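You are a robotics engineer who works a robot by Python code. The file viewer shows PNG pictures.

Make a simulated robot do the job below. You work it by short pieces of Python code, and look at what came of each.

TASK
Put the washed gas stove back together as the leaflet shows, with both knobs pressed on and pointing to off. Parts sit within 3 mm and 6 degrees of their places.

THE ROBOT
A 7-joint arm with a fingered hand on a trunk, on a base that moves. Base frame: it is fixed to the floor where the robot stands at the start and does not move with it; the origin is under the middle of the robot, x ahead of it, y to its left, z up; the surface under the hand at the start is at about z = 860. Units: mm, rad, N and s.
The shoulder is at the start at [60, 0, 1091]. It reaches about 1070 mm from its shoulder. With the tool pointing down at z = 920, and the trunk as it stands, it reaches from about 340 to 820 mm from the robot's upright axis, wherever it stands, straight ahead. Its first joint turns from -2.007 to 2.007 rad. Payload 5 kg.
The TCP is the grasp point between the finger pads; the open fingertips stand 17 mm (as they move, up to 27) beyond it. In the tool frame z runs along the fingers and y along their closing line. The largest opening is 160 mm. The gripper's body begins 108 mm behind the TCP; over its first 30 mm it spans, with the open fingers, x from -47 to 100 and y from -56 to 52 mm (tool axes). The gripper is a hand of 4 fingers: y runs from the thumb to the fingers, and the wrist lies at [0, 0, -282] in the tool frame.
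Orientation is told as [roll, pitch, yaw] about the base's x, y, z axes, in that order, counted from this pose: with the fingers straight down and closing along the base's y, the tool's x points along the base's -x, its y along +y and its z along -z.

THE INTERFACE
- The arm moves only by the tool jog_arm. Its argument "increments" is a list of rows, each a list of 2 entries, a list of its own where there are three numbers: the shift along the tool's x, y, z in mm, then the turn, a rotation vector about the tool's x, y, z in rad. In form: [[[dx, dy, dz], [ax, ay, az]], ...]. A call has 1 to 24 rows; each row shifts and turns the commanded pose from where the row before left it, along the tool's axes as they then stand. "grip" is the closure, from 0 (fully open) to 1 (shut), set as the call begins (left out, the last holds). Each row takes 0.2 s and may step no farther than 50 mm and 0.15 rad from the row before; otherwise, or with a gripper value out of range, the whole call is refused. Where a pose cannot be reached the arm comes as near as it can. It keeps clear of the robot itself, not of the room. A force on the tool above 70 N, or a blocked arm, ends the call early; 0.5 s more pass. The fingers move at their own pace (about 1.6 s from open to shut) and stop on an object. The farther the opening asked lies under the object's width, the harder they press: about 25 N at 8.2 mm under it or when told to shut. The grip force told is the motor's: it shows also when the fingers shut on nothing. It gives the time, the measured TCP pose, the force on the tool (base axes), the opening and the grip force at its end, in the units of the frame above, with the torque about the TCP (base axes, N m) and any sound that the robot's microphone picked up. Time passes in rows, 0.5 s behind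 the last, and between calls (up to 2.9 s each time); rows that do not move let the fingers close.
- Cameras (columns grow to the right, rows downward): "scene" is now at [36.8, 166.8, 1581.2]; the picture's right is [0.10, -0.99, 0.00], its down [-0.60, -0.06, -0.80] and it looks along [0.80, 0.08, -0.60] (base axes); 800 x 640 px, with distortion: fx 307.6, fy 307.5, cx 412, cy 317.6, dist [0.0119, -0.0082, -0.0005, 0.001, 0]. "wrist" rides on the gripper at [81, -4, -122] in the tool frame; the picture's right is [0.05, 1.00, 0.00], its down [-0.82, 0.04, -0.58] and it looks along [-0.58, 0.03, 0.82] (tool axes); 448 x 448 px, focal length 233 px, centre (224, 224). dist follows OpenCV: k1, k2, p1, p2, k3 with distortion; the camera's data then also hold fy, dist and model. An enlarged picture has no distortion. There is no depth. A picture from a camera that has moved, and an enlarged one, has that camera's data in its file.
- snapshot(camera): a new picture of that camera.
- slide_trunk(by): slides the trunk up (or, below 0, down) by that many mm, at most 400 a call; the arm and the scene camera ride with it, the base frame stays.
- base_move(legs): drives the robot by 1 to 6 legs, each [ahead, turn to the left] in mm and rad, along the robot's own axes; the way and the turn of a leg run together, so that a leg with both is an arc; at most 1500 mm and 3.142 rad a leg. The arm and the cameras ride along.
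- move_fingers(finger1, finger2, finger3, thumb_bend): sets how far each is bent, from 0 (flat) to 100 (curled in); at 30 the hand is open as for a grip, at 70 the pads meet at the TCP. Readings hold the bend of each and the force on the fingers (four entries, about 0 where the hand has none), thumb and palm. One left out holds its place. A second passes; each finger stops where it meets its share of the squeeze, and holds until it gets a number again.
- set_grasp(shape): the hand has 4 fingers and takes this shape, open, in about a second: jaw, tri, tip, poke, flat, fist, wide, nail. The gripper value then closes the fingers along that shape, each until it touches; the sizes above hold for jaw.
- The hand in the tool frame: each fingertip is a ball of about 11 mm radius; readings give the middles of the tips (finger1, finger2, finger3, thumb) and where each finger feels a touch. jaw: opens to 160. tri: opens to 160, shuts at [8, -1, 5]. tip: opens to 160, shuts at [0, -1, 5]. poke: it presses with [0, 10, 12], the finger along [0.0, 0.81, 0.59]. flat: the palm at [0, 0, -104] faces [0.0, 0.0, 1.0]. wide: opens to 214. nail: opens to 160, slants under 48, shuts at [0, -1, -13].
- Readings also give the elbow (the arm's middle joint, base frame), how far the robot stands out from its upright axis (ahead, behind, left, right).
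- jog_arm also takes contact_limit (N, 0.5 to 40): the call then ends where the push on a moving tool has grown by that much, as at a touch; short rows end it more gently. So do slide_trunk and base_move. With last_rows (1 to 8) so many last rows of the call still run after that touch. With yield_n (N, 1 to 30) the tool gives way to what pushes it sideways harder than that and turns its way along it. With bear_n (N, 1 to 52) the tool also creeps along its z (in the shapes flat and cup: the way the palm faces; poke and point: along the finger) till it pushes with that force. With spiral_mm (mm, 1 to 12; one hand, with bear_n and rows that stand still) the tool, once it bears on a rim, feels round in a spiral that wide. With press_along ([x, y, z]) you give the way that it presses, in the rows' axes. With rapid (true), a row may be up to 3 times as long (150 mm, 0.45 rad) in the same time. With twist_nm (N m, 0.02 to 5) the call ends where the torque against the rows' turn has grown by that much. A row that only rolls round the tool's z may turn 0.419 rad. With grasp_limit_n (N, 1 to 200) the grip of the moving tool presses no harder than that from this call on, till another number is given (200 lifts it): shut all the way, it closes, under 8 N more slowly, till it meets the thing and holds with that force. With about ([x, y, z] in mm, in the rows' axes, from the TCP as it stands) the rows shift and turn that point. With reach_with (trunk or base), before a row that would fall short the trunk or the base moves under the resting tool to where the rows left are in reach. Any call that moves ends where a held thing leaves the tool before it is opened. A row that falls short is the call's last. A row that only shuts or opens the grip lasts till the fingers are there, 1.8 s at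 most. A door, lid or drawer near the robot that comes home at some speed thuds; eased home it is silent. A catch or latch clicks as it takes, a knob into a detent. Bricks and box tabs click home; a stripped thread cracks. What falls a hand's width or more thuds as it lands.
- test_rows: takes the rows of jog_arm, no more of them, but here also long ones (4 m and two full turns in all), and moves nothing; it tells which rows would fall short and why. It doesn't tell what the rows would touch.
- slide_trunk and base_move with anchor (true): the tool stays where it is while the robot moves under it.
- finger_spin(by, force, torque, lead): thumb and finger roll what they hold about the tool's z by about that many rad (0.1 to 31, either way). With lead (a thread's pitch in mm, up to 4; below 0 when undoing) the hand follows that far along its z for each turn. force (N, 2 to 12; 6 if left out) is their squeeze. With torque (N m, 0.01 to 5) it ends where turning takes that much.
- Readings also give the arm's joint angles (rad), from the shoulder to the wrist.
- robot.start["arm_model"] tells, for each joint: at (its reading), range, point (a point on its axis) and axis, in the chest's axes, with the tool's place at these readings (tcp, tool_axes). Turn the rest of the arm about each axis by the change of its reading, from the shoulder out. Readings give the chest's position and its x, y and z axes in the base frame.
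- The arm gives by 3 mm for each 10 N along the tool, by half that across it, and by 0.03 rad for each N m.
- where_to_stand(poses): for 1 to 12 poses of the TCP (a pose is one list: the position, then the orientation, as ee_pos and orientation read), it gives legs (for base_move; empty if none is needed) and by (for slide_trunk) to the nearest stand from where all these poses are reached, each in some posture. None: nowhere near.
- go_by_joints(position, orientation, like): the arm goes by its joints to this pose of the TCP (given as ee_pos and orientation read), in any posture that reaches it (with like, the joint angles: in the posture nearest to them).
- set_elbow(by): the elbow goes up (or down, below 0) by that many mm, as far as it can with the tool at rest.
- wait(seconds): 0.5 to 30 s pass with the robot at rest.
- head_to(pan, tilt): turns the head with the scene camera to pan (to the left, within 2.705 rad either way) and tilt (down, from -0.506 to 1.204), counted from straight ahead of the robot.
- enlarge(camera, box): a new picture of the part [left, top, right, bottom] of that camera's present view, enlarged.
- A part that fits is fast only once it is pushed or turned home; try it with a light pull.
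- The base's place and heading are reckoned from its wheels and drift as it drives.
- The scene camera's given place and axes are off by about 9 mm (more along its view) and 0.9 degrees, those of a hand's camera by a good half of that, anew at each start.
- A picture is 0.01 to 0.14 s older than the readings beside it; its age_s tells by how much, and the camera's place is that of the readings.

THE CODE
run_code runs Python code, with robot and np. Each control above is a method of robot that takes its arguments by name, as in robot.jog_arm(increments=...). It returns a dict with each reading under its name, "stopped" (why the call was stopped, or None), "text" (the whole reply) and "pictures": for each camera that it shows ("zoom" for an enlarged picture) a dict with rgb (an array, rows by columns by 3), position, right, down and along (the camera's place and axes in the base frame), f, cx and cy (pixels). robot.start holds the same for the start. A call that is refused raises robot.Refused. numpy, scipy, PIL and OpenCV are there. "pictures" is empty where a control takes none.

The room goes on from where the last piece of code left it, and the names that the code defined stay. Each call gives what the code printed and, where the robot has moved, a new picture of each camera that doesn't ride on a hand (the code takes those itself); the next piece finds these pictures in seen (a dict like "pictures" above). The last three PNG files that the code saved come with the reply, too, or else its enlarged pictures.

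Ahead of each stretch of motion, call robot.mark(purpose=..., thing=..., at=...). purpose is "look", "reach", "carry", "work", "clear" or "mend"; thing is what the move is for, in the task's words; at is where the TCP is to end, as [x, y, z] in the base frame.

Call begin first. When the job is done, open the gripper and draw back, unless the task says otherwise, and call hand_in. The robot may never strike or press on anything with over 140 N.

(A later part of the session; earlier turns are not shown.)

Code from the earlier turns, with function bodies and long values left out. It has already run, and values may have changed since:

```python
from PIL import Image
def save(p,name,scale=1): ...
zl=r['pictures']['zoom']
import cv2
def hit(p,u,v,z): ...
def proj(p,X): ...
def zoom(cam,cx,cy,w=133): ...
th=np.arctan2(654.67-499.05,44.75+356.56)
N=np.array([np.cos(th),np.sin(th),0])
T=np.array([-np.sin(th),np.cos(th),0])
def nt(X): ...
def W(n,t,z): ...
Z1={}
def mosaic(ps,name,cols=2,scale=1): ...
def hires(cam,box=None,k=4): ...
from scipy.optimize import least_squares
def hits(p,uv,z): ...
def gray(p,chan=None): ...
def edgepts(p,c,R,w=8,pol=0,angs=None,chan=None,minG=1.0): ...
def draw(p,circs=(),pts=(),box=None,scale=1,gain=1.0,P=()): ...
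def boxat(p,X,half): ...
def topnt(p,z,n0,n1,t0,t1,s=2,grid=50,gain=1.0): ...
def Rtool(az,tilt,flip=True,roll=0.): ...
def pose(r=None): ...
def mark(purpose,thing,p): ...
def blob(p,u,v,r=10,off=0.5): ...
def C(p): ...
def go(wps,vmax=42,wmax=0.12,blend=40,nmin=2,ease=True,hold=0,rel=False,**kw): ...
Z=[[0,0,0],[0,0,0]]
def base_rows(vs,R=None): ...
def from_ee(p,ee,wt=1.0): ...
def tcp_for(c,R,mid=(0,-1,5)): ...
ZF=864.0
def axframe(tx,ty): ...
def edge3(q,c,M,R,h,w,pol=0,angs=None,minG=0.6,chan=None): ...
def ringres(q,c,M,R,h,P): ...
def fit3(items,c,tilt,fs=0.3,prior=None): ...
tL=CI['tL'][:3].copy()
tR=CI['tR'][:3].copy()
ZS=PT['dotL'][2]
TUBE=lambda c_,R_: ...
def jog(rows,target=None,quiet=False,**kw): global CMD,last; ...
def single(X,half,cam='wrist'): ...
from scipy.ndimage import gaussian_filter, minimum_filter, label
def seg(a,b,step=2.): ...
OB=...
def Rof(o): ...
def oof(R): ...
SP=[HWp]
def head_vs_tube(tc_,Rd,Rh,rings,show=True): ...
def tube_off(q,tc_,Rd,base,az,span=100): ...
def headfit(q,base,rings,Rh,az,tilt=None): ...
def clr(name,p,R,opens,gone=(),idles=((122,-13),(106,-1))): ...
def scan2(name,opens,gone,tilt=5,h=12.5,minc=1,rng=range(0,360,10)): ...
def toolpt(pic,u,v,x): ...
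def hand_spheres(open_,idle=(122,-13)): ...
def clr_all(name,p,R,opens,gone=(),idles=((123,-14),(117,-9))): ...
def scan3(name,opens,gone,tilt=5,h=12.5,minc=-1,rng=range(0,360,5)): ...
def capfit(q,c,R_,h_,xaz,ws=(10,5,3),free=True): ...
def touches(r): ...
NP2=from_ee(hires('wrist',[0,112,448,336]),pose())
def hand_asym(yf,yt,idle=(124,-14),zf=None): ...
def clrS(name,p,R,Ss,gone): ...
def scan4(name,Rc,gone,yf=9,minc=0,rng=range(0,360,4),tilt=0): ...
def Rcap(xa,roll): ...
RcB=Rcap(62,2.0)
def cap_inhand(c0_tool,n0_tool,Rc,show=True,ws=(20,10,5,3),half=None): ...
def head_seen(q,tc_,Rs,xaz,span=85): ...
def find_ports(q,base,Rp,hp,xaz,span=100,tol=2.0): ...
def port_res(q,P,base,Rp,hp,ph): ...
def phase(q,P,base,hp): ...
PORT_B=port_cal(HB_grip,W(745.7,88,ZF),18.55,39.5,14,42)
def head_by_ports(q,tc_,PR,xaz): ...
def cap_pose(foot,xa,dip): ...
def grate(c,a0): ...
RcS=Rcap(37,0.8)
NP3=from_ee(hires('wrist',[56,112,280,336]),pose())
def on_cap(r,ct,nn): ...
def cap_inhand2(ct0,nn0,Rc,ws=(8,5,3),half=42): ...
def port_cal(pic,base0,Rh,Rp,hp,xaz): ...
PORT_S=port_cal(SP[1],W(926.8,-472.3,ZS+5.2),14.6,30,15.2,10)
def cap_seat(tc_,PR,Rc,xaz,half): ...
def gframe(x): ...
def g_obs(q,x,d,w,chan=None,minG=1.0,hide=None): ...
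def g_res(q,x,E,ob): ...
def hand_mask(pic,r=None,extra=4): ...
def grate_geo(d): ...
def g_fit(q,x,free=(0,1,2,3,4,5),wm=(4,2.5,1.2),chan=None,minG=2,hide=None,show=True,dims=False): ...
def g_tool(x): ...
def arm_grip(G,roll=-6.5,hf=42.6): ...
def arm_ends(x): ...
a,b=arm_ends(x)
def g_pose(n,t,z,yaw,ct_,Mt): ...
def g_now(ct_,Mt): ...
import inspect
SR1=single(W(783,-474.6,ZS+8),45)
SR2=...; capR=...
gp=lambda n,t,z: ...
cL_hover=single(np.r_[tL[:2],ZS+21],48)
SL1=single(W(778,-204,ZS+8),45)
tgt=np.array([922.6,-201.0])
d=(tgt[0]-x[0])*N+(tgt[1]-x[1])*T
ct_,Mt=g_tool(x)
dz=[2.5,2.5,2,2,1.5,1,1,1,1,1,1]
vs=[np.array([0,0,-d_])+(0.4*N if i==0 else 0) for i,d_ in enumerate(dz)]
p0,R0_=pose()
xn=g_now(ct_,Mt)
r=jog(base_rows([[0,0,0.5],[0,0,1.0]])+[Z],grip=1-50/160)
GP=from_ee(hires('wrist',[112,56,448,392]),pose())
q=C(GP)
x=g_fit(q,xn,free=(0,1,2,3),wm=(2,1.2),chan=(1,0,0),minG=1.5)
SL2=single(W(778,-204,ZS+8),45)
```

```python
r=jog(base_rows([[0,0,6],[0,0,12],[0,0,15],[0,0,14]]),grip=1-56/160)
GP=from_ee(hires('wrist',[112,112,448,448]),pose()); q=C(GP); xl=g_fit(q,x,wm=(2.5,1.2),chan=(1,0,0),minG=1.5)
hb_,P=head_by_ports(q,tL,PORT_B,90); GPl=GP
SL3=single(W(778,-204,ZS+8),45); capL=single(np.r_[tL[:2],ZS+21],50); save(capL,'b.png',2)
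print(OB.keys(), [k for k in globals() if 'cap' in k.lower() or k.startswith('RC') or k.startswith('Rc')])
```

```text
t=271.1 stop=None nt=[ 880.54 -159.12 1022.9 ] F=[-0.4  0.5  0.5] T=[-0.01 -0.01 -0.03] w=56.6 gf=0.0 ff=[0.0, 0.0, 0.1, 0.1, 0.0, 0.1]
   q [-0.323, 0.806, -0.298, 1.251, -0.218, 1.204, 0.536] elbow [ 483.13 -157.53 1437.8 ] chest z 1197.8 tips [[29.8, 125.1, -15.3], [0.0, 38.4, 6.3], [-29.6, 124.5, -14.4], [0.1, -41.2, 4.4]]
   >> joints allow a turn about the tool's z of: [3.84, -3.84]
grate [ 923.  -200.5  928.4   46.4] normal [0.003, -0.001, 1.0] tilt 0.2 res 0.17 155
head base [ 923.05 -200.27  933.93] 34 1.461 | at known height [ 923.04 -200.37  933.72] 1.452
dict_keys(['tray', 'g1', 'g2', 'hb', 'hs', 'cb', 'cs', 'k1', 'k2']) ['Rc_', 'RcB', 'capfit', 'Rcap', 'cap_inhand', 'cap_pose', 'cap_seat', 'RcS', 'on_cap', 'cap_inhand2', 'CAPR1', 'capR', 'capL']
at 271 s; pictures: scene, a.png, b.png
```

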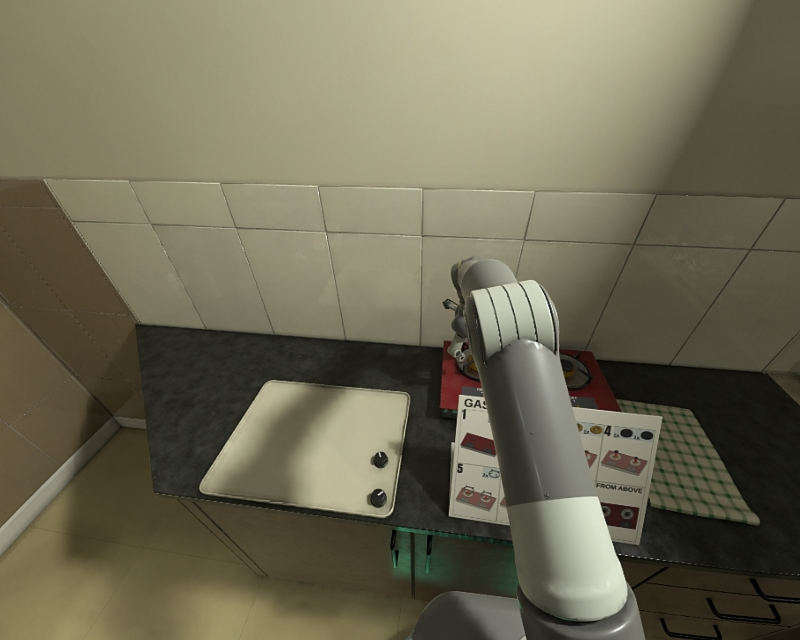

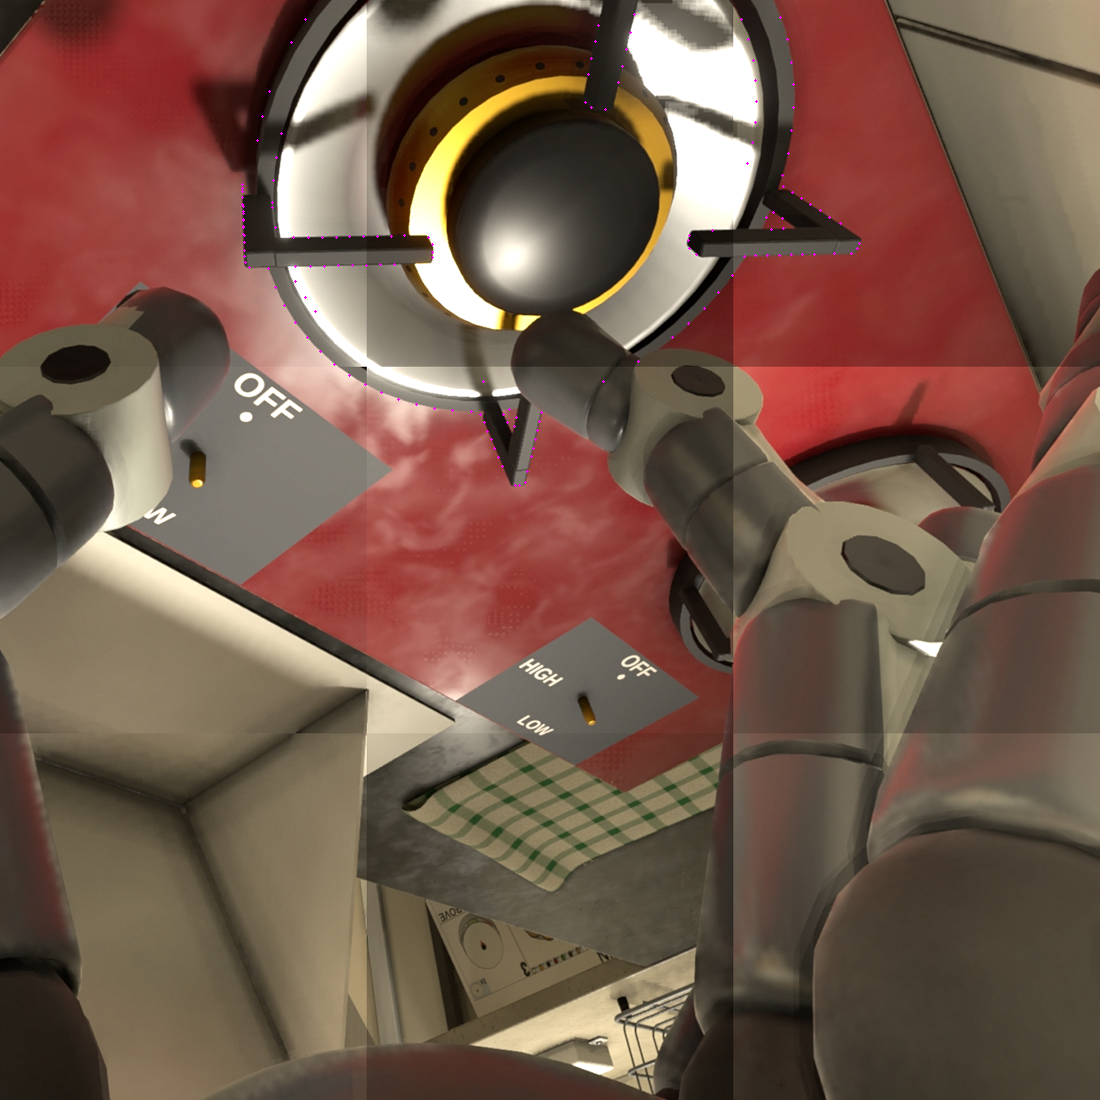

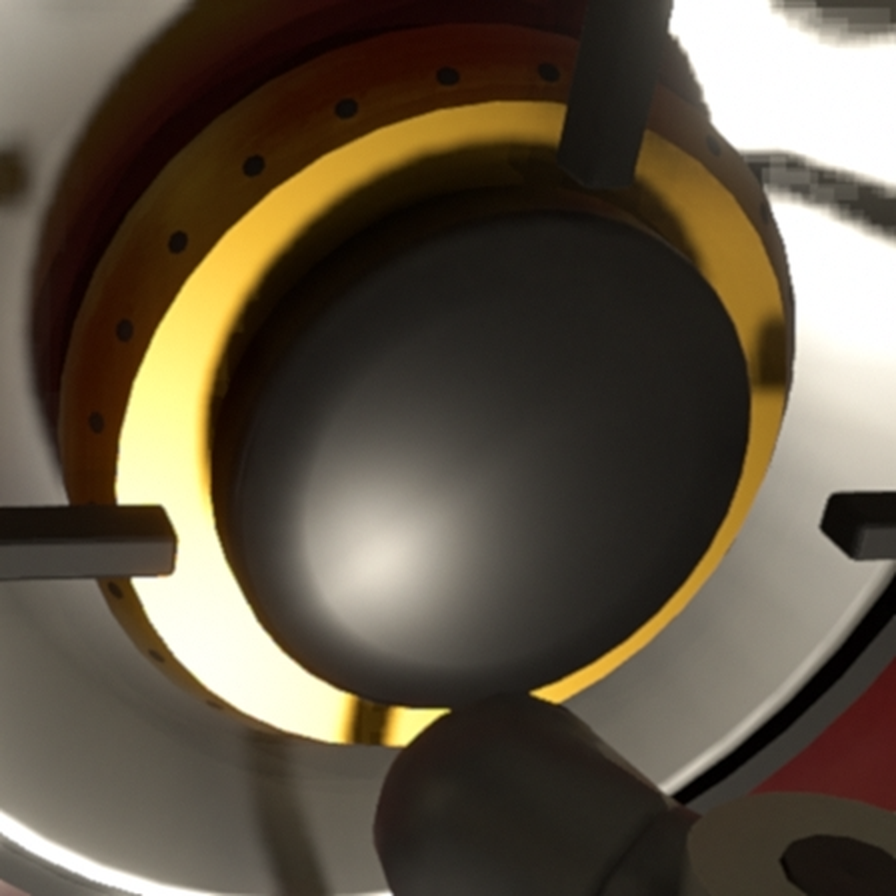

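```python
print(RcB,RcS)
def cap_check(pic,tc_,PR,Rc,xaz):
    q=C(pic); hb_,P=head_by_ports(q,tc_,PR,xaz)
    c=hb_+[0,0,25.5]; tilt=np.zeros(2); a0=xaz+np.degrees(th)
    for w in (10,5,3):
        M=axframe(*tilt); items=[(q,Rc,0,edge3(q,c,M,Rc,0,w,1,angs=np.arange(a0+80,a0+280,2.),minG=0.6)),(q,Rc,0,edge3(q,c,M,Rc,0,w,-1,angs=np.arange(a0-70,a0+70,2.),minG=0.15))]; c,tilt,res=fit3(items,c,tilt)
    M=axframe(*tilt); print('cap foot rel. head',nt(c-7.5*M[:,2]-hb_),'tilt',np.degrees(np.linalg.norm(tilt)).round(1),nt(M[:,2]).round(3),'res',np.median(np.abs(res)).round(2))
    return draw(q,circs=[(hb_+[0,0,25.5],Rc),(hb_+[0,0,18],Rc)],scale=1.6,gain=2.0)
a=cap_check(capL,tL,PORT_B,RcB,90); b=cap_check(capR,tR,PORT_S,RcS,90)
mosaic([a,b],'a.png')
zk=zoom('scene',380,478,80); save(zk,'b.png')
zl=zoom('scene',570,505,150); save(zl,'c.png')
```

```text
[[ 0.12  0.99 -0.03]
 [ 0.99 -0.12  0.  ]
 [ 0.   -0.03 -1.  ]] [[ 0.53  0.85 -0.01]
 [ 0.85 -0.53  0.01]
 [ 0.   -0.01 -1.  ]]
head base [ 923.04 -200.33  933.88] 30 1.321 | at known height [ 923.03 -200.4   933.72] 1.318
Traceback (most recent call last):
  File "code176", line 9, in <module>
    a=cap_check(capL,tL,PORT_B,RcB,90); b=cap_check(capR,tR,PORT_S,RcS,90)
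  File "code176", line 6, in cap_check
    M=axframe(*tilt); items=[(q,Rc,0,edge3(q,c,M,Rc,0,w,1,angs=np.arange(a0+80,a0+280,2.),minG=0.6)),(q,Rc,0,edge3(q,c,M,Rc,0,w,-1,angs=np.arange(a0-70,a0+70,2.),minG=0.15))]; c,tilt,res=fit3(items,c,tilt)
                                     ~~~~~^^^^^^^^^^^^^^^^^^^^^^^^^^^^^^^^^^^^^^^^^^^^^^^^^^^^^^^^^
  File "code51", line 6, in edge3
    uv=proj(q,ring(c,M,R,h,a)); tg=proj(q,ring(c,M,R,h,a+.01))-proj(q,ring(c,M,R,h,a-.01)); nr=np.stack([tg[:,1],-tg[:,0]],1); nr/=np.linalg.norm(nr,axis=1)[:,None]
              ~~~~^^^^^^^^^^^
  File "code51", line 3, in ring
    def ring(c,M,R,h,a): return c+(np.stack([R*np.cos(a),R*np.sin(a),np.full(len(a),h)],1))@M.T
                                             ~^~~~~~~~~~
ValueError: operands could not be broadcast together with shapes (3,3) (100,)
at 271 s; pictures: none, as the robot has not moved
```

```python
for k in ('cb','cs','k1','k2'):
    o=np.array(OB[k]); c_=o.mean(0); print(k,o.shape,nt(c_),np.hypot(*(o-c_)[:,:2].T).max(),o[:,2].min()-ZF,o[:,2].max()-ZF)
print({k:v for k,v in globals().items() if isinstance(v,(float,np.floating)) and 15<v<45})
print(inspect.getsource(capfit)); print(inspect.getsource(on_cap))
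zk=zoom('scene',380,478,80); save(zk,'b.png')
zl=zoom('scene',570,505,150); save(zl,'c.png')
```

```text
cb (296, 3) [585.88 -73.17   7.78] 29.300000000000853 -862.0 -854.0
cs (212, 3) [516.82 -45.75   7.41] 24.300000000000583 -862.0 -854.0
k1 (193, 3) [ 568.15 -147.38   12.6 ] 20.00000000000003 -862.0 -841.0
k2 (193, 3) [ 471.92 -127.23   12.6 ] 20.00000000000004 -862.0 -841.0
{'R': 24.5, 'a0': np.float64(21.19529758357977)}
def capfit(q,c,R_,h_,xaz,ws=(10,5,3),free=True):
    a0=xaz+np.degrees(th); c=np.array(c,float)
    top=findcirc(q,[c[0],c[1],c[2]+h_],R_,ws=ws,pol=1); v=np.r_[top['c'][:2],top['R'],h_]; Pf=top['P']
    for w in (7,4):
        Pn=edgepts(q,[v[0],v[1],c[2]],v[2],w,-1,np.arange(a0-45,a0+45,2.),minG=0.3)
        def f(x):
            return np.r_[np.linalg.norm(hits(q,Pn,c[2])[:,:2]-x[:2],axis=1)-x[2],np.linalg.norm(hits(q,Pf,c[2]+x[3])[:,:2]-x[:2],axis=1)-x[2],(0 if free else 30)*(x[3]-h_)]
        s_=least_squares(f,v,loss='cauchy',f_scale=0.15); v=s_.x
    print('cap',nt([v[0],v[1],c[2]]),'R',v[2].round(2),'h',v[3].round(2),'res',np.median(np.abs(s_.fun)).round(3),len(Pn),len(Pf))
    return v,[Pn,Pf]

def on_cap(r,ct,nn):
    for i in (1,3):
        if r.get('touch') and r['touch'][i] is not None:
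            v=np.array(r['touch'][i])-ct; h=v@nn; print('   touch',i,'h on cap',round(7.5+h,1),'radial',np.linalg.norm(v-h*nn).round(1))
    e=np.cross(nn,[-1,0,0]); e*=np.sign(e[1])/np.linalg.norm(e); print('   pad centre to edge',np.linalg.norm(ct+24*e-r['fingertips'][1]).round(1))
at 271 s; pictures: b.png, c.png
```

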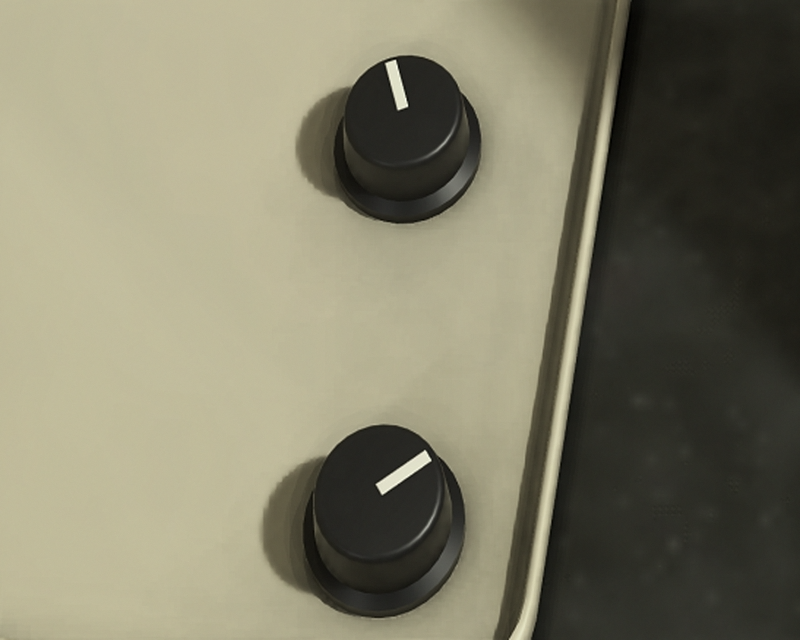

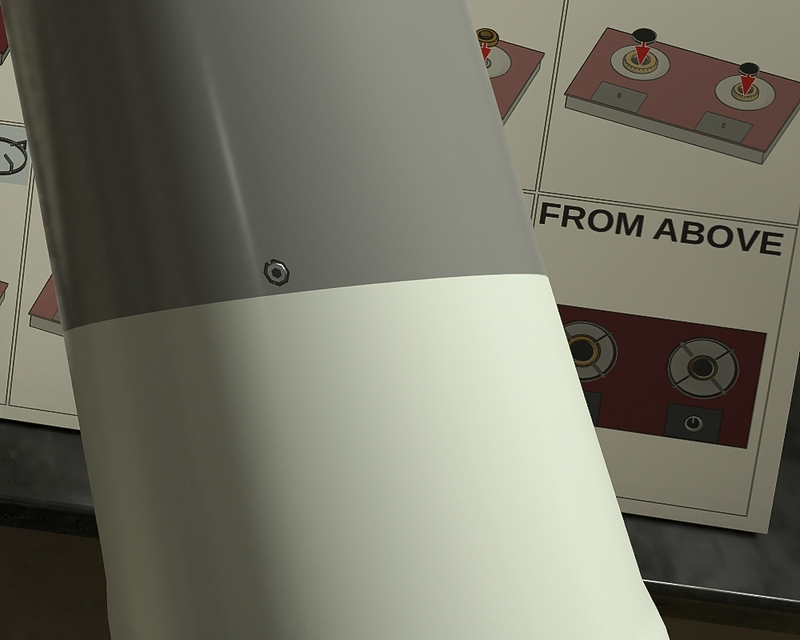

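```python
a=cap_check(capL,tL,PORT_B,29.2,90); b=cap_check(capR,tR,PORT_S,24.2,90)
mosaic([a,b],'a.png')
```

```text
head base [ 923.04 -200.33  933.88] 30 1.321 | at known height [ 923.03 -200.4   933.72] 1.318
cap foot rel. head [ 1.5  -3.67 13.94] tilt 0.5 [-0.   -0.01  1.  ] res 0.08
head base [ 926.57 -471.66  933.1 ] 21 0.044 | at known height [ 926.58 -471.33  933.72] 0.109
cap foot rel. head [ 0.47 -2.94 13.66] tilt 0.2 [-0. -0.  1.] res 0.07
at 271 s; pictures: a.png
```

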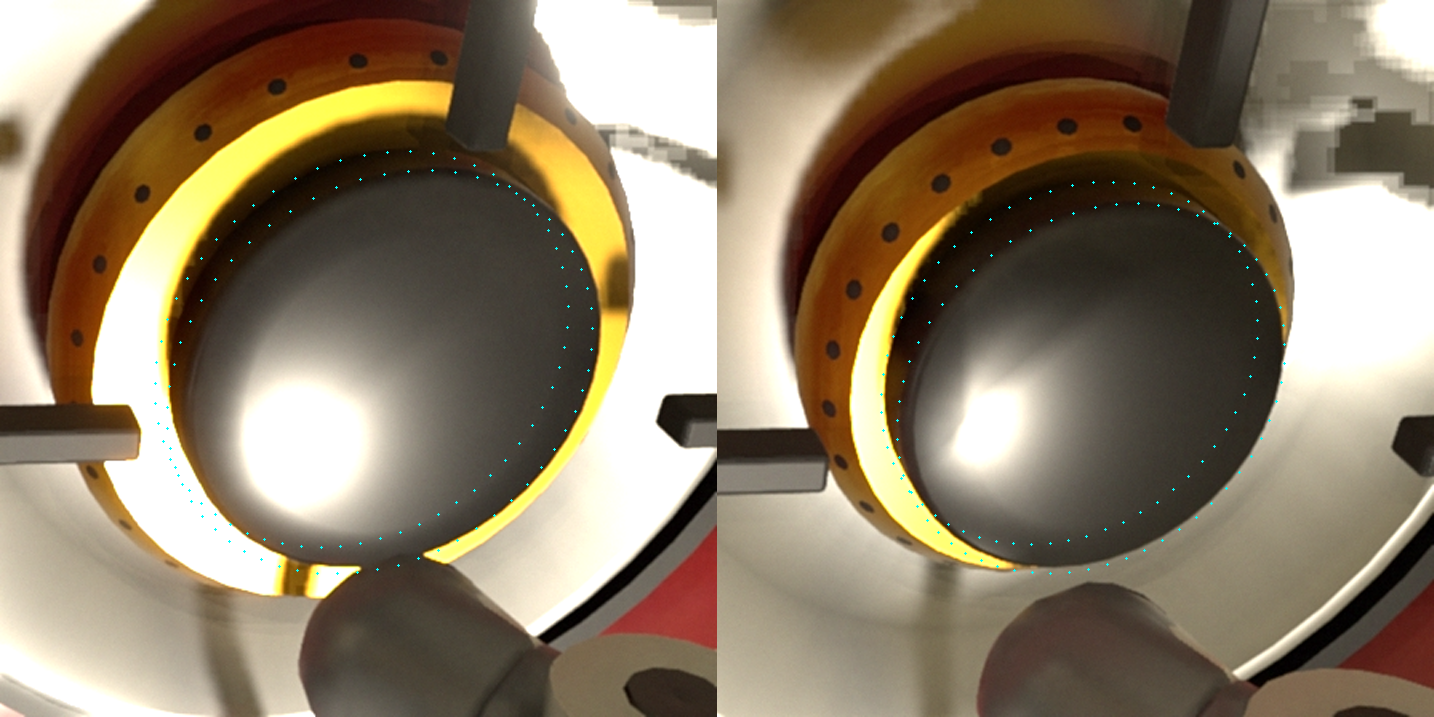

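```python
def cap_check2(pic,tc_,PR,Rc,xaz,hh=25.5):
    q=C(pic); hb_,P=head_by_ports(q,tc_,PR,xaz)
    c=hb_+[0,0,hh]; a0=xaz+np.degrees(th); M=np.eye(3); v=np.r_[c[:2],Rc]
    for w in (12,5,3):
        cc=np.r_[v[:2],c[2]]
        P1=edge3(q,cc,M,v[2],0,w,1,angs=np.arange(a0+95,a0+265,2.),minG=0.6); P2=edge3(q,cc,M,v[2],0,w,-1,angs=np.arange(a0-70,a0+70,2.),minG=0.15); PP=np.r_[P1,P2]
        s_=least_squares(lambda v:ringres(q,np.r_[v[:2],c[2]],M,v[2],0,PP),v,loss='cauchy',f_scale=0.2); v=s_.x
    print(' cap top circle rel. head',nt(np.r_[v[:2],0]-np.r_[hb_[:2],0]),'R',v[2].round(2),'res',np.median(np.abs(s_.fun)).round(2),len(P1),len(P2))
    return draw(q,circs=[(np.r_[v[:2],c[2]],v[2])],P=[PP],scale=1.2,gain=2.0)
ims=[cap_check2(cL_hover,tL,PORT_B,29.0,90),cap_check2(capL,tL,PORT_B,29.0,90),cap_check2(capR,tR,PORT_S,24.0,90)]
mosaic(ims,'a.png',cols=3)
```

```text
head base [ 922.83 -200.9   934.15] 26 0.701 | at known height [ 922.83 -201.14  933.72] 0.804
 cap top circle rel. head [ 1.43 -0.67  0.  ] R 28.41 res 0.07 48 66
head base [ 923.04 -200.33  933.88] 30 1.321 | at known height [ 923.03 -200.4   933.72] 1.318
 cap top circle rel. head [ 1.48 -1.02  0.  ] R 28.45 res 0.07 77 67
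head base [ 926.57 -471.66  933.1 ] 21 0.044 | at known height [ 926.58 -471.33  933.72] 0.109
 cap top circle rel. head [ 0.42 -0.05  0.  ] R 23.57 res 0.07 85 69
at 271 s; pictures: a.png
```

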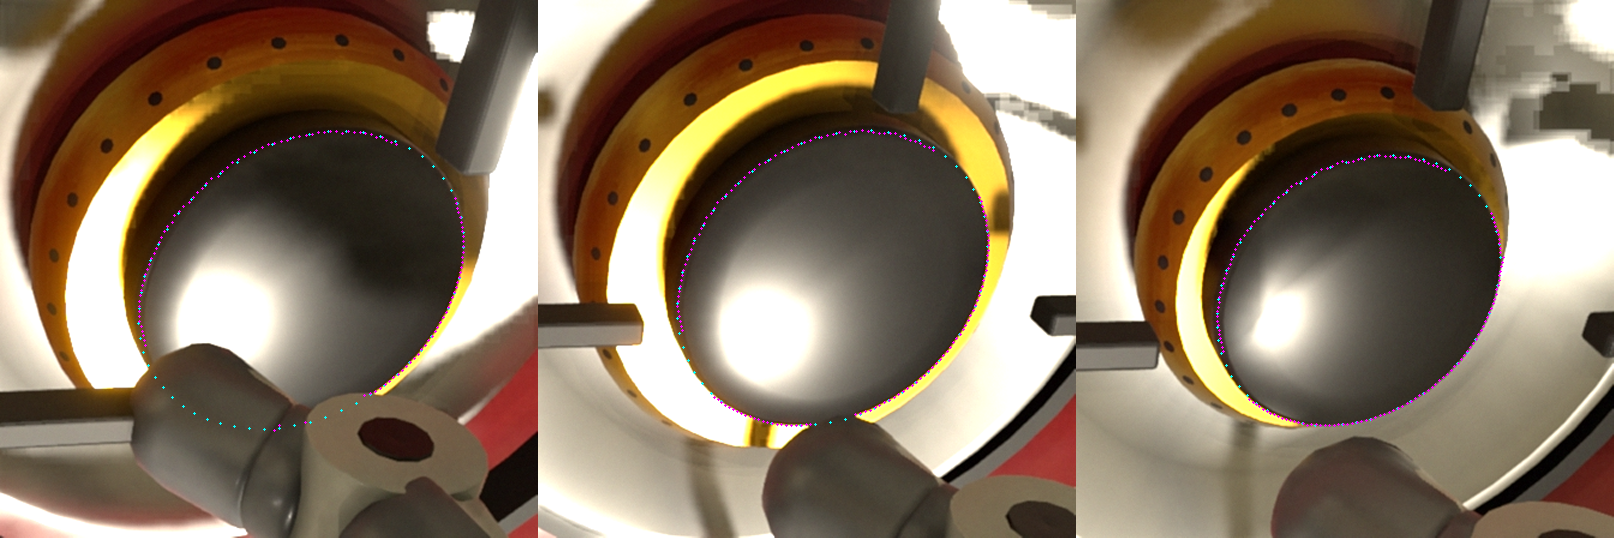

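```python
zk=zoom('scene',380,480,100); zk['cam']='scene'; qk=C(zk)
a=topnt(qk,ZF,430,640,-10,130,s=4,grid=20,gain=1.5); b=topnt(qk,ZF+11.7,430,640,-10,130,s=4,grid=20,gain=1.5)
mosaic([a,b],'a.png')
for nm in ('NP2','NP3'):
    p_=globals()[nm]; q_=C(p_); print(nm,p_['rgb'].shape,nt(q_['position']),proj(q_,W(583,68,ZF)),proj(q_,W(486,52,ZF)))
```

```text
NP2 (896, 1792, 3) [ 524.77  217.87 1044.86] [[759.91 536.72]] [[355.95 406.18]]
NP3 (896, 896, 3) [ 587.67  167.51 1019.36] [[1151.36  269.02]] [[819.33 607.87]]
at 271 s; pictures: a.png
```

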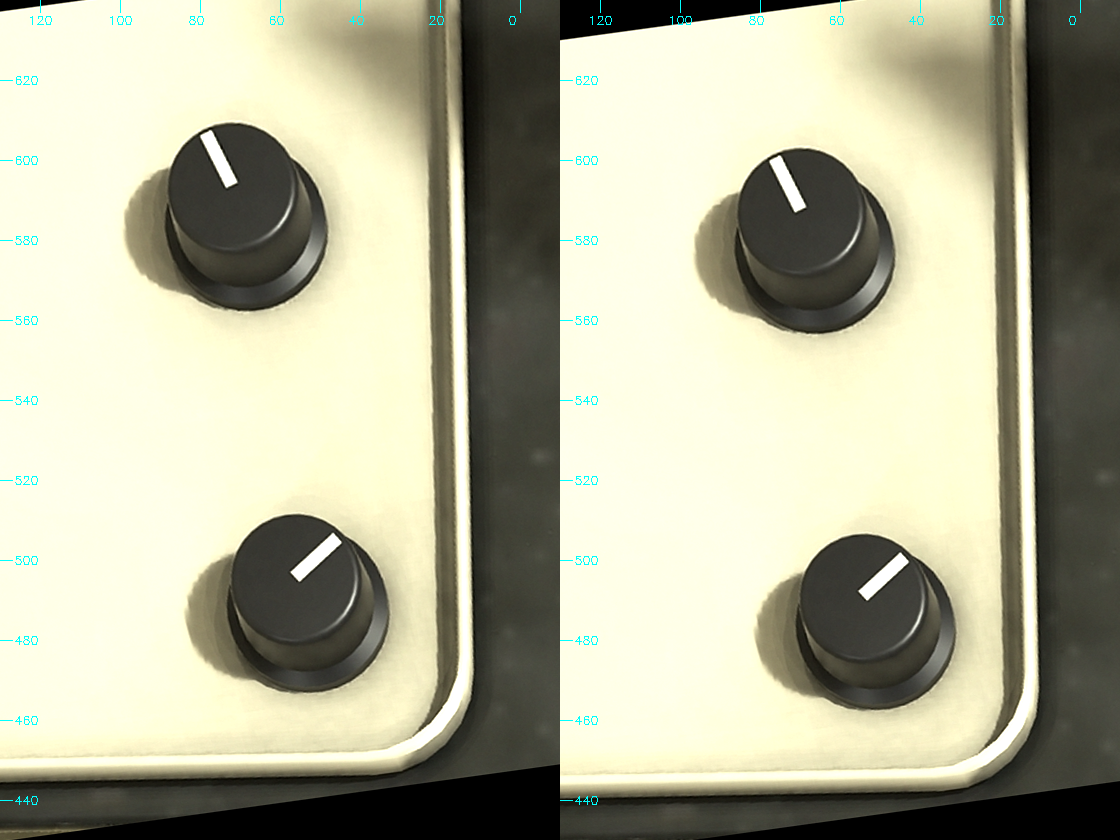

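```python
q2_=C(NP2); q3_=C(NP3)
ims=[draw(q2_,box=boxat(q2_,W(583,68,ZF+10),130),scale=2.2,gain=1.3),draw(q2_,box=boxat(q2_,W(487,53,ZF+10),130),scale=2.2,gain=1.3)]
ims+=[draw(C(p_),box=boxat(C(p_),X,hh),scale=286/hh,gain=1.3) for p_,X,hh in ((SL2,W(778,-204,ZS+8),90),(SR1,W(783,-474.6,ZS+8),90))]
mosaic(ims,'a.png'); print([ (nt(C(p_)['position']).round(0),p_['rgb'].shape) for p_ in SP])
```

```text
[(array([ 978., -138., 1147.]), (1792, 1792, 3)), (array([ 975., -458., 1090.]), (1344, 1792, 3)), (array([ 977., -458., 1135.]), (448, 448, 3))]
at 271 s; pictures: a.png
```

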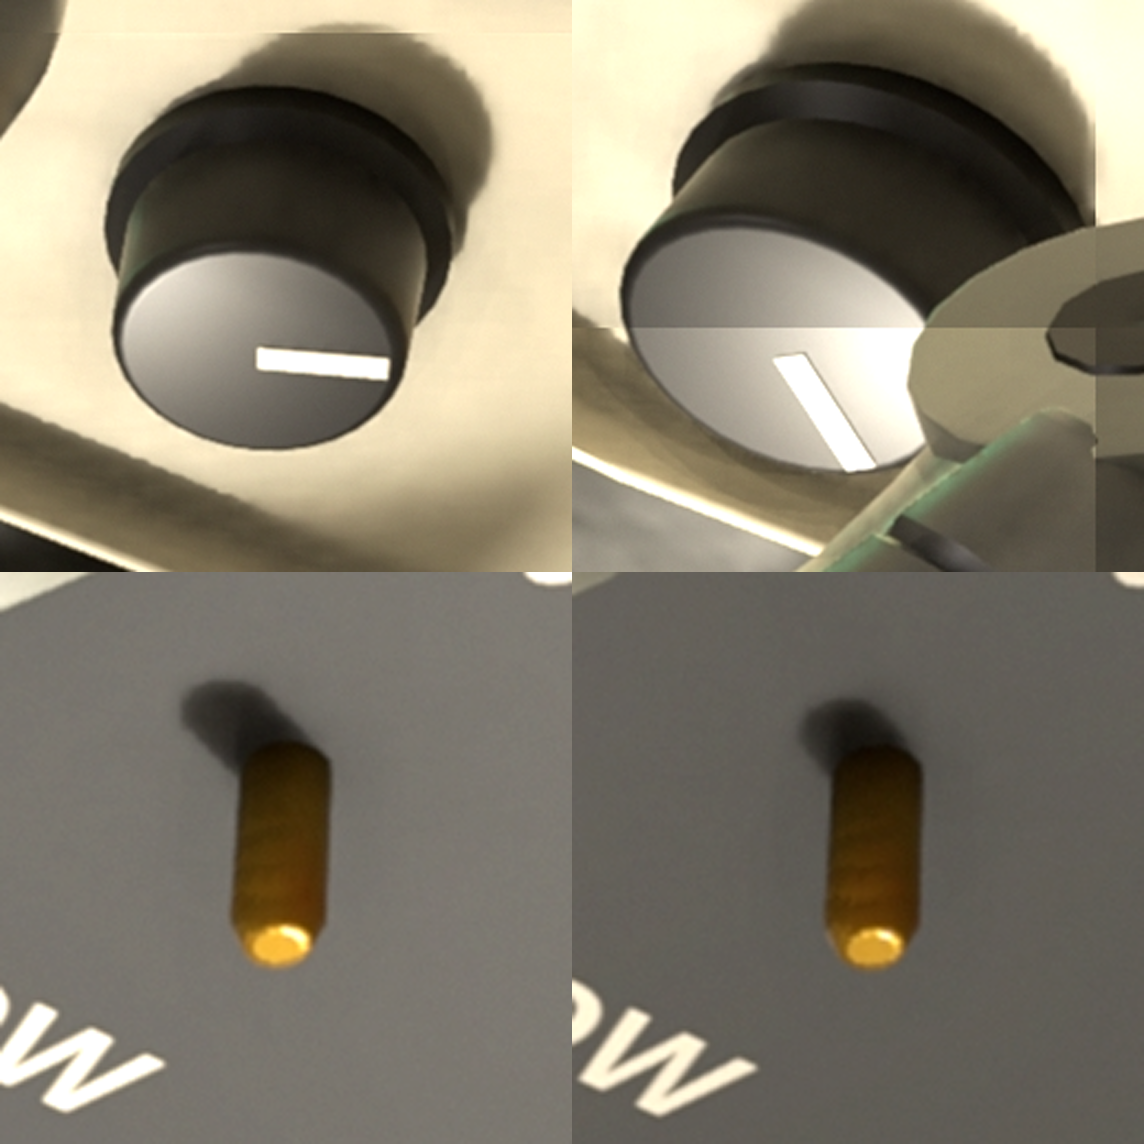

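```python
def stem_obs(p_,nt0,dot0,show=None):
    q=C(p_); X=W(*nt0,ZS+17); u=proj(q,X)[0]; s=q['f']/np.linalg.norm(X-q['position'])
    H_,W_=q['rgb'].shape[:2]
    if not(8*s<u[0]<W_-8*s and 8*s<u[1]<H_-8*s): return None
    g=gaussian_filter(gray(q),0.7*s); r=int(5*s); sub=g[int(u[1])-r:int(u[1])+r,int(u[0])-r:int(u[0])+r]; v_,u_=np.unravel_index(sub.argmax(),sub.shape)
    top=blob(q,int(u[0])-r+u_,int(u[1])-r+v_,r=int(4*s),off=0.5)
    D=W(*dot0,ZS); d=proj(q,D)[0]
    if not(8*s<d[0]<W_-8*s and 8*s<d[1]<H_-8*s): return None
    r=int(4*s); sub=g[int(d[1])-r:int(d[1])+r,int(d[0])-r:int(d[0])+r]; v_,u_=np.unravel_index(sub.argmax(),sub.shape)
    dot=blob(q,int(d[0])-r+u_,int(d[1])-r+v_,r=int(4*s))
    return q,top,dot,s
ims=[]; SO={}
for side,nt0,dot0,pics in (('L',(778,-204),(802.8,-203.7),[SL1,SL2,SL3]+SP+[Z1['wl']]),('R',(783,-474.6),(808.2,-474.1),[SR1,SR2,GPl]+SP+[Z1['wr']])):
    SO[side]=[]
    for p_ in pics:
        try: o=stem_obs(p_,nt0,dot0)
        except Exception as e: print('err',e); continue
        if o is None: continue
        q,top,dot,s=o; SO[side].append(o); D=hit(q,*dot,ZS); 
        print(side,'cam',nt(q['position']).round(0),'px/mm',round(s,1),'dot',nt(D)[:2],'tip-dot at h16',nt(hit(q,*top,ZS+16)-D)[:2],'h18',nt(hit(q,*top,ZS+18)-D)[:2])
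        m=(top+dot)/2; hh=28*s; ims.append(draw(q,P=[top[None],dot[None]],box=[m[0]-hh,m[1]-hh,m[0]+hh,m[1]+hh],scale=140/hh,gain=1.3))
mosaic(ims,'a.png',cols=4)
```

```text
L cam [ 925.  -82. 1117.] px/mm 4.9 dot [ 802.46 -204.29] tip-dot at h16 [-22.87   1.05] h18 [-21.19   2.46]
L cam [ 924.  -83. 1092.] px/mm 4.8 dot [ 802.02 -204.12] tip-dot at h16 [-22.61   1.24] h18 [-20.66   2.88]
L cam [ 924.  -82. 1140.] px/mm 5.0 dot [ 802.42 -203.71] tip-dot at h16 [-23.23   0.79] h18 [-21.75   2.03]
L cam [ 978. -138. 1147.] px/mm 3.2 dot [ 803.48 -203.87] tip-dot at h16 [-21.57  -0.49] h18 [-19.64   0.17]
L cam [ 571. -304. 1338.] px/mm 3.1 dot [ 804.   -203.58] tip-dot at h16 [-27.36  -2.27] h18 [-28.4   -2.77]
R cam [ 927. -354. 1092.] px/mm 4.8 dot [ 807.75 -475.79] tip-dot at h16 [-22.81   1.41] h18 [-20.88   3.04]
R cam [ 925. -353. 1135.] px/mm 5.0 dot [ 806.84 -474.35] tip-dot at h16 [-23.14   1.03] h18 [-21.65   2.29]
R cam [ 924.  -82. 1140.] px/mm 2.0 dot [ 808.18 -473.88] tip-dot at h16 [-23.51   4.62] h18 [-22.08   8.58]
R cam [ 978. -138. 1147.] px/mm 2.1 dot [ 809.06 -472.51] tip-dot at h16 [-22.72   3.45] h18 [-20.83   6.72]
R cam [ 975. -458. 1090.] px/mm 3.9 dot [ 806.09 -475.  ] tip-dot at h16 [-29.76   3.7 ] h18 [-27.02   3.88]
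R cam [ 977. -458. 1135.] px/mm 4.7 dot [ 806.11 -475.42] tip-dot at h16 [-21.74  -1.22] h18 [-19.72  -1.03]
R cam [ 571. -304. 1338.] px/mm 2.9 dot [ 809.09 -474.56] tip-dot at h16 [-27.9    0.35] h18 [-28.98   1.22]
at 271 s; pictures: a.png
```

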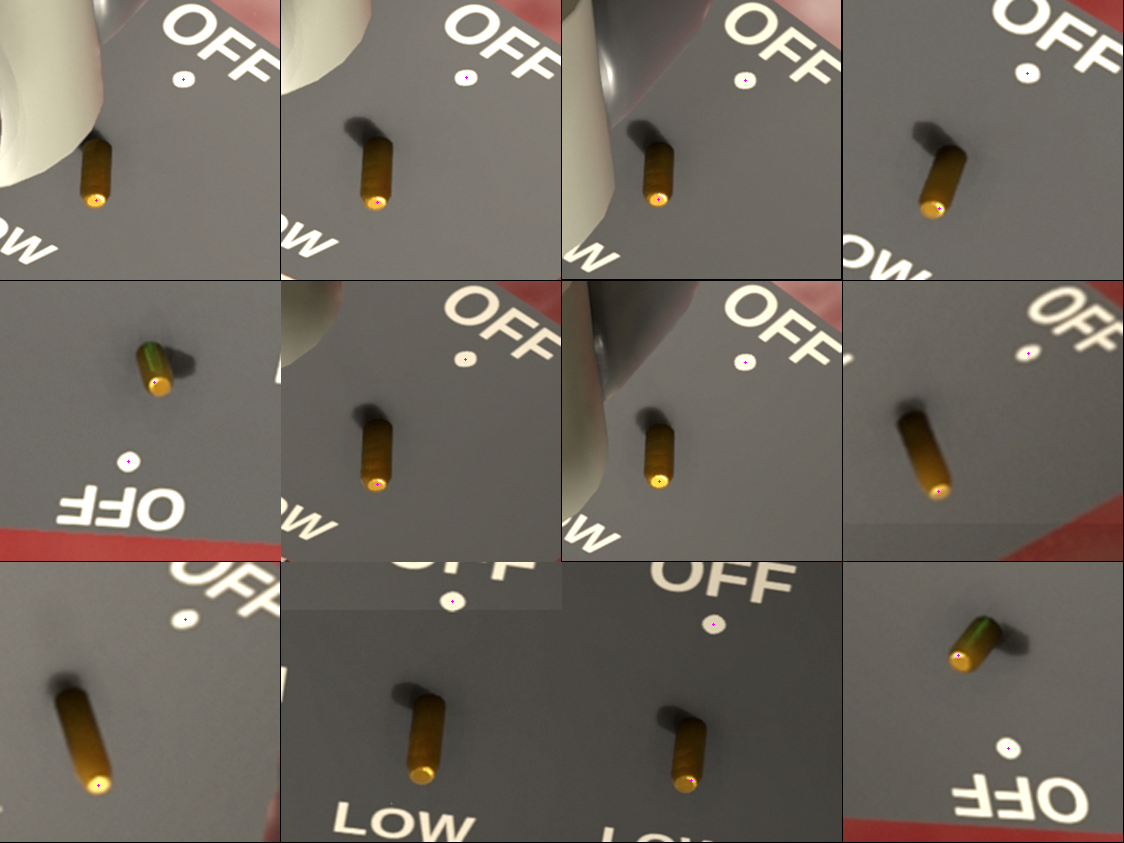

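```python
def pointer(q,c,h,Rm=19):
    """white bar on the knob's top; returns inner end (base frame), heading from N, length"""
    X=np.r_[c[:2],c[2]+h]; u=proj(q,X)[0]; s=q['f']/np.linalg.norm(X-q['position']); r=int(Rm*s*1.6)
    x0,y0=max(0,int(u[0])-r),max(0,int(u[1])-r); g=q['rgb'][y0:y0+2*r,x0:x0+2*r].astype(np.float32).mean(2)
    g=cv2.resize(g,None,fx=3,fy=3,interpolation=cv2.INTER_CUBIC); yy,xx=np.mgrid[:g.shape[0],:g.shape[1]]
    P=np.c_[x0+(xx.ravel()+.5)/3,y0+(yy.ravel()+.5)/3]; Xs=hits(q,P,X[2]); rr=np.linalg.norm(Xs[:,:2]-X[:2],axis=1).reshape(g.shape)
    ins=rr<11.5; lo=np.median(g[ins]); hi=np.percentile(g[ins],98.5); m=(g>0.4*lo+0.6*hi)&(rr<13.0)
    nl,lab,st,_=cv2.connectedComponentsWithStats(m.astype(np.uint8)); k=1+np.argmax([((lab==i)&ins).sum() for i in range(1,nl)]); Q=Xs[(lab==k).ravel()][:,:2]
    mu=Q.mean(0); e=np.linalg.svd(Q-mu,full_matrices=False)[2][0]; e*=np.sign(e@(mu-X[:2])); sl=(Q-mu)@e
    Q2=Q[(sl>sl.min()+1)&(sl<sl.max()-1.2)]
    for it in range(3):
        nn=np.array([-e[1],e[0]]); sl=(Q-mu)@e; Q2=Q[(sl>sl.min()+1)&(sl<sl.max()-1.2)]; b=np.polyfit((Q2-mu)@e,(Q2-mu)@nn,1); e=e+b[0]*nn; e/=np.linalg.norm(e)
    sl=(Q-mu)@e; inner=mu+e*np.percentile(sl,0.3)
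    return np.r_[inner,X[2]],np.degrees(np.arctan2(e[1],e[0])-th),np.ptp((Q2-mu)@nn)
def knobfit(q,c,h=23.,Rt=15.5,Rs=20.,free=True,ws=(10,5,3)):
    c=np.array(c,float); d=q['position']-c; a0=np.degrees(np.arctan2(d[1],d[0])); v=np.r_[c[:2],Rs,Rt,h]
    for w in ws:
        Pn=edgepts(q,[v[0],v[1],c[2]],v[2],w,1,np.arange(a0-75,a0+75,2.),minG=1); Pf=edgepts(q,[v[0],v[1],c[2]+v[4]],v[3],w,1,np.arange(a0+115,a0+245,2.),minG=1)
        f=lambda x:np.r_[np.linalg.norm(hits(q,Pn,c[2])[:,:2]-x[:2],axis=1)-x[2],np.linalg.norm(hits(q,Pf,c[2]+x[4])[:,:2]-x[:2],axis=1)-x[3],(0.01 if free else 30)*(x[2:]-[Rs,Rt,h])]
        s_=least_squares(f,v,loss='cauchy',f_scale=0.15); v=s_.x
    print('knob',nt([v[0],v[1],c[2]]),'Rs,Rt,h',v[2:].round(2),'res',np.median(np.abs(s_.fun)).round(3),len(Pn),len(Pf)); return v,[Pn,Pf]
ims=[]
for q_,c in ((qk,W(582.5,68.3,ZF)),(qk,W(487.5,53,ZF)),(q2_,W(583,68,ZF))):
    v,PP=knobfit(q_,c,h=21); pin,ang,wd=pointer(q_,np.r_[v[:2],ZF],v[4]+0.7); print('   pointer inner end rel',nt(pin-np.r_[v[:2],ZF]),'heading',ang.round(1),'width',wd.round(2))
    s=q_['f']/np.linalg.norm(c-q_['position']); ims.append(draw(q_,P=PP,pts=[pin],box=boxat(q_,c+[0,0,10],34*s),scale=250/(34*s),gain=1.3))
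mosaic(ims,'a.png',cols=3)
```

```text
knob [582.36  68.14 864.  ] Rs,Rt,h [20.04 15.75 20.82] res 0.003 75 65
   pointer inner end rel [ 0.33  0.06 21.52] heading 26.6 width 2.97
knob [486.92  52.67 864.  ] Rs,Rt,h [19.97 15.73 21.06] res 0.023 75 65
   pointer inner end rel [ 0.23 -0.01 21.76] heading -47.3 width 3.06
knob [581.19  67.95 864.  ] Rs,Rt,h [19.89 15.5  21.13] res 0.014 75 65
   pointer inner end rel [ 0.16 -0.47 21.83] heading 26.6 width 2.99
at 271 s; pictures: a.png
```

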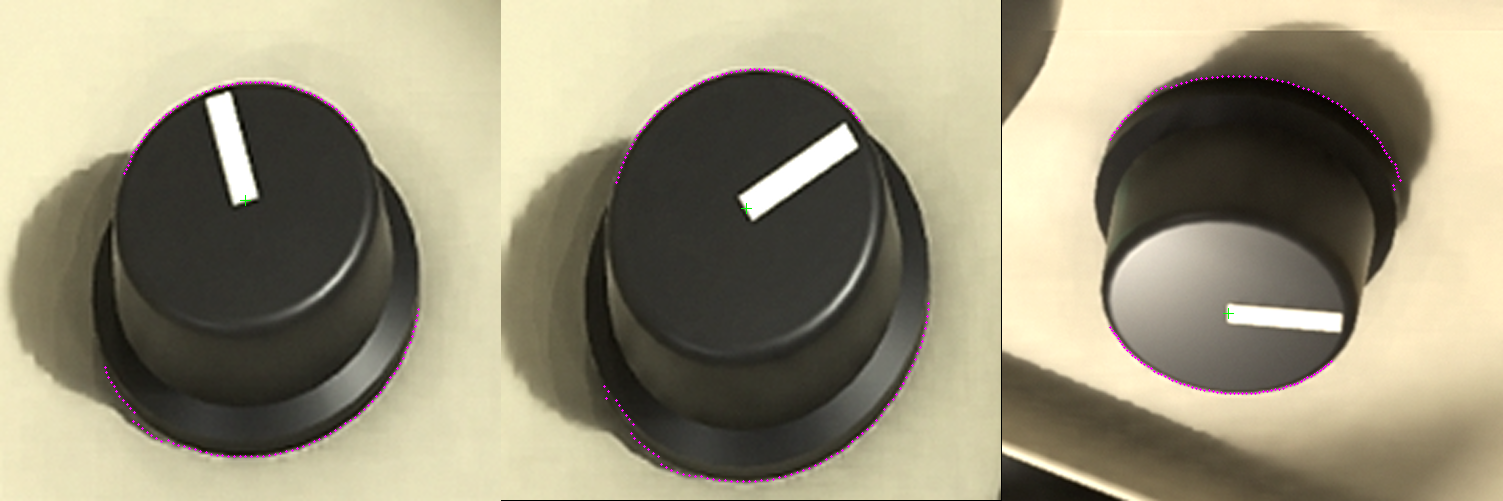

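```python
KMID=(0,-1.3,5.2)
def knob_grip(n,t,ang,hs=0.,hc=16.):
    R_=Rtool(ang-1.15+hs,0,True,-2.4); return tcp_for(W(n,t,ZF+hc),R_,KMID),R_
def knob_look(c,z=None,half=42,show=True,**kw):
    global KP
    KP=single(c+[0,0,10],half); q=C(KP); v,PP=knobfit(q,c,h=21,Rt=15.6,Rs=19.95,free=False,**kw); cc=np.r_[v[:2],c[2]]
    pin,ang,wd=pointer(q,cc,21.8); p_,R_=pose(); print('   pointer inner end rel',nt(pin-cc),'heading',ang.round(1),'width',wd.round(2),'| grip point in tool',R_.T@(cc+[0,0,16]-p_))
    if show: Image.fromarray(draw(q,P=PP,pts=[pin],scale=2,gain=1.2)).save('a.png')
    return cc,ang
gK,RK=knob_grip(581.8,68.1,26.6)
mark('reach','first knob',gK)
r=go([(W(770,-70,1018),Rtool(38,0,True,-4)),(gK+[0,0,70],RK),(gK+[0,0,24],RK)],vmax=45,blend=40,grip=1-46/160)
cK,aK=knob_look(W(581.8,68.1,ZF),ws=(16,6,3))
```

```text
t=273.9 stop=None nt=[580.88  66.05 908.3 ] F=[ 0.1  0.1 -0.1] T=[-0.04  0.01  0.  ] w=44.1 gf=0.0 ff=[0.0, 0.0, 0.1, 0.1, 0.0, 0.1] err=[-1.39 -1.07 -0.95] rot=[-0.25 -0.01  0.14]
   q [-0.913, 0.632, -0.29, 1.934, 0.031, 0.723, 1.473] elbow [ 352.54  -50.37 1487.1 ] chest z 1197.8 tips [[30.8, 123.3, -12.6], [-0.3, 32.8, 7.6], [-29.9, 124.8, -14.8], [0.2, -36.0, 5.1]]
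   >> joints allow a turn about the tool's z of: [2.793, -5.236]
knob [580.89  67.41 864.  ] Rs,Rt,h [20.05 15.6  21.  ] res 0.036 66 65
   pointer inner end rel [-0.25 -0.2  21.8 ] heading 26.9 width 3.09 | grip point in tool [ 0.68 -2.49 28.21]
at 274 s; pictures: scene, a.png
```

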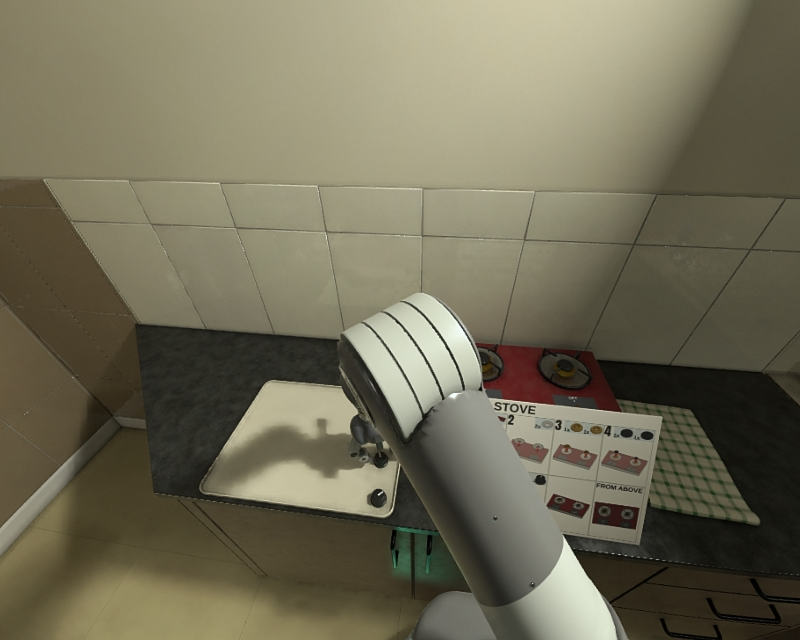

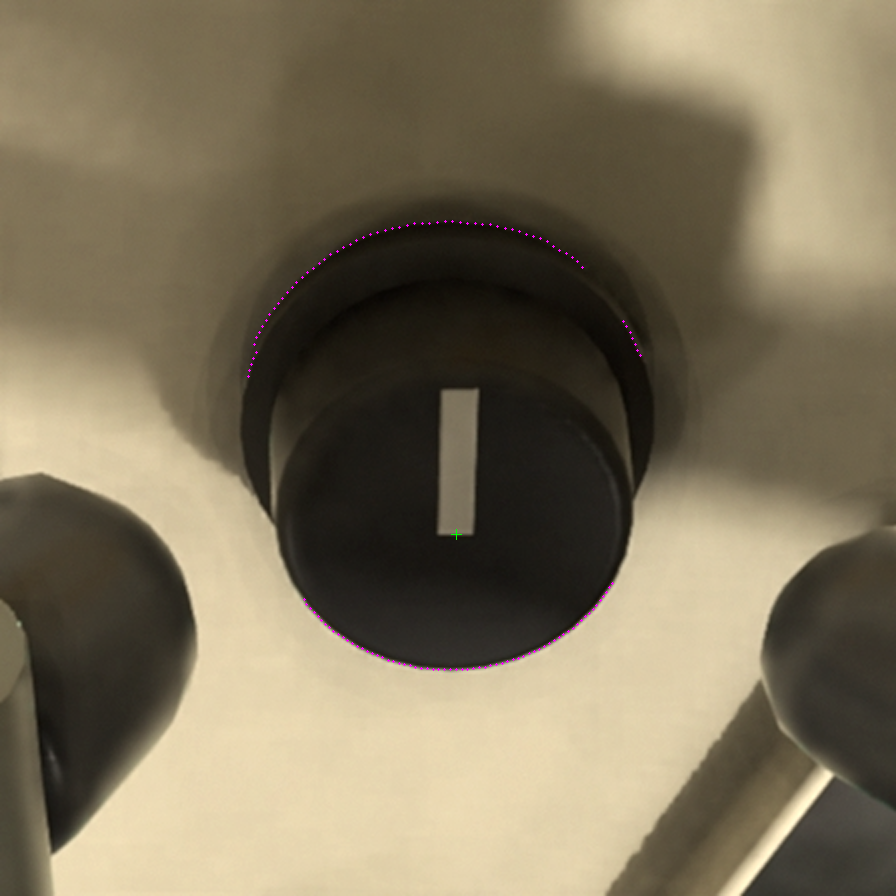

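```python
KMID=(0,-1.4,6.2)
p0,R0_=pose(); d=cK+[0,0,16]-(p0+R0_@np.array(KMID)); print(nt(d)); dxy=np.r_[d[:2],0]
vs=[dxy*0.5+[0,0,d[2]*0.25],dxy*0.5+[0,0,d[2]*0.3],[0,0,d[2]*0.27],[0,0,d[2]*0.18]]
r=jog(base_rows(vs),contact_limit=5); touches(r)
cK,aK=knob_look(cK)
```

```text
[  0.51   0.36 -22.04]
t=275.3 stop=None nt=[582.63  65.59 888.5 ] F=[ 0.4 -0.7 -0.5] T=[-0.01 -0.02 -0.01] w=44.1 gf=0.1 ff=[0.1, 0.0, 0.0, 0.0, 0.1, 0.1]
   q [-0.899, 0.674, -0.274, 1.932, 0.059, 0.675, 1.475] elbow [ 362.54  -42.55 1477.9 ] chest z 1197.8 tips [[30.8, 123.3, -12.6], [-0.3, 32.8, 7.6], [-29.9, 124.8, -14.8], [0.2, -36.0, 5.1]]
   >> joints allow a turn about the tool's z of: [2.793, -5.236]
   f1 ball nt [663.38 -31.68  42.6 ]
   f2 ball nt [596.65  35.6   18.38]
   f3 ball nt [609.24 -59.16  44.93]
   th ball nt [567.36  97.9   17.79]
knob [580.91  66.51 864.  ] Rs,Rt,h [20.65 15.6  21.  ] res 0.036 70 65
   pointer inner end rel [-0.03 -0.04 21.8 ] heading 26.8 width 3.15 | grip point in tool [-1.14 -1.95  8.42]
at 275 s; pictures: scene, a.png
```

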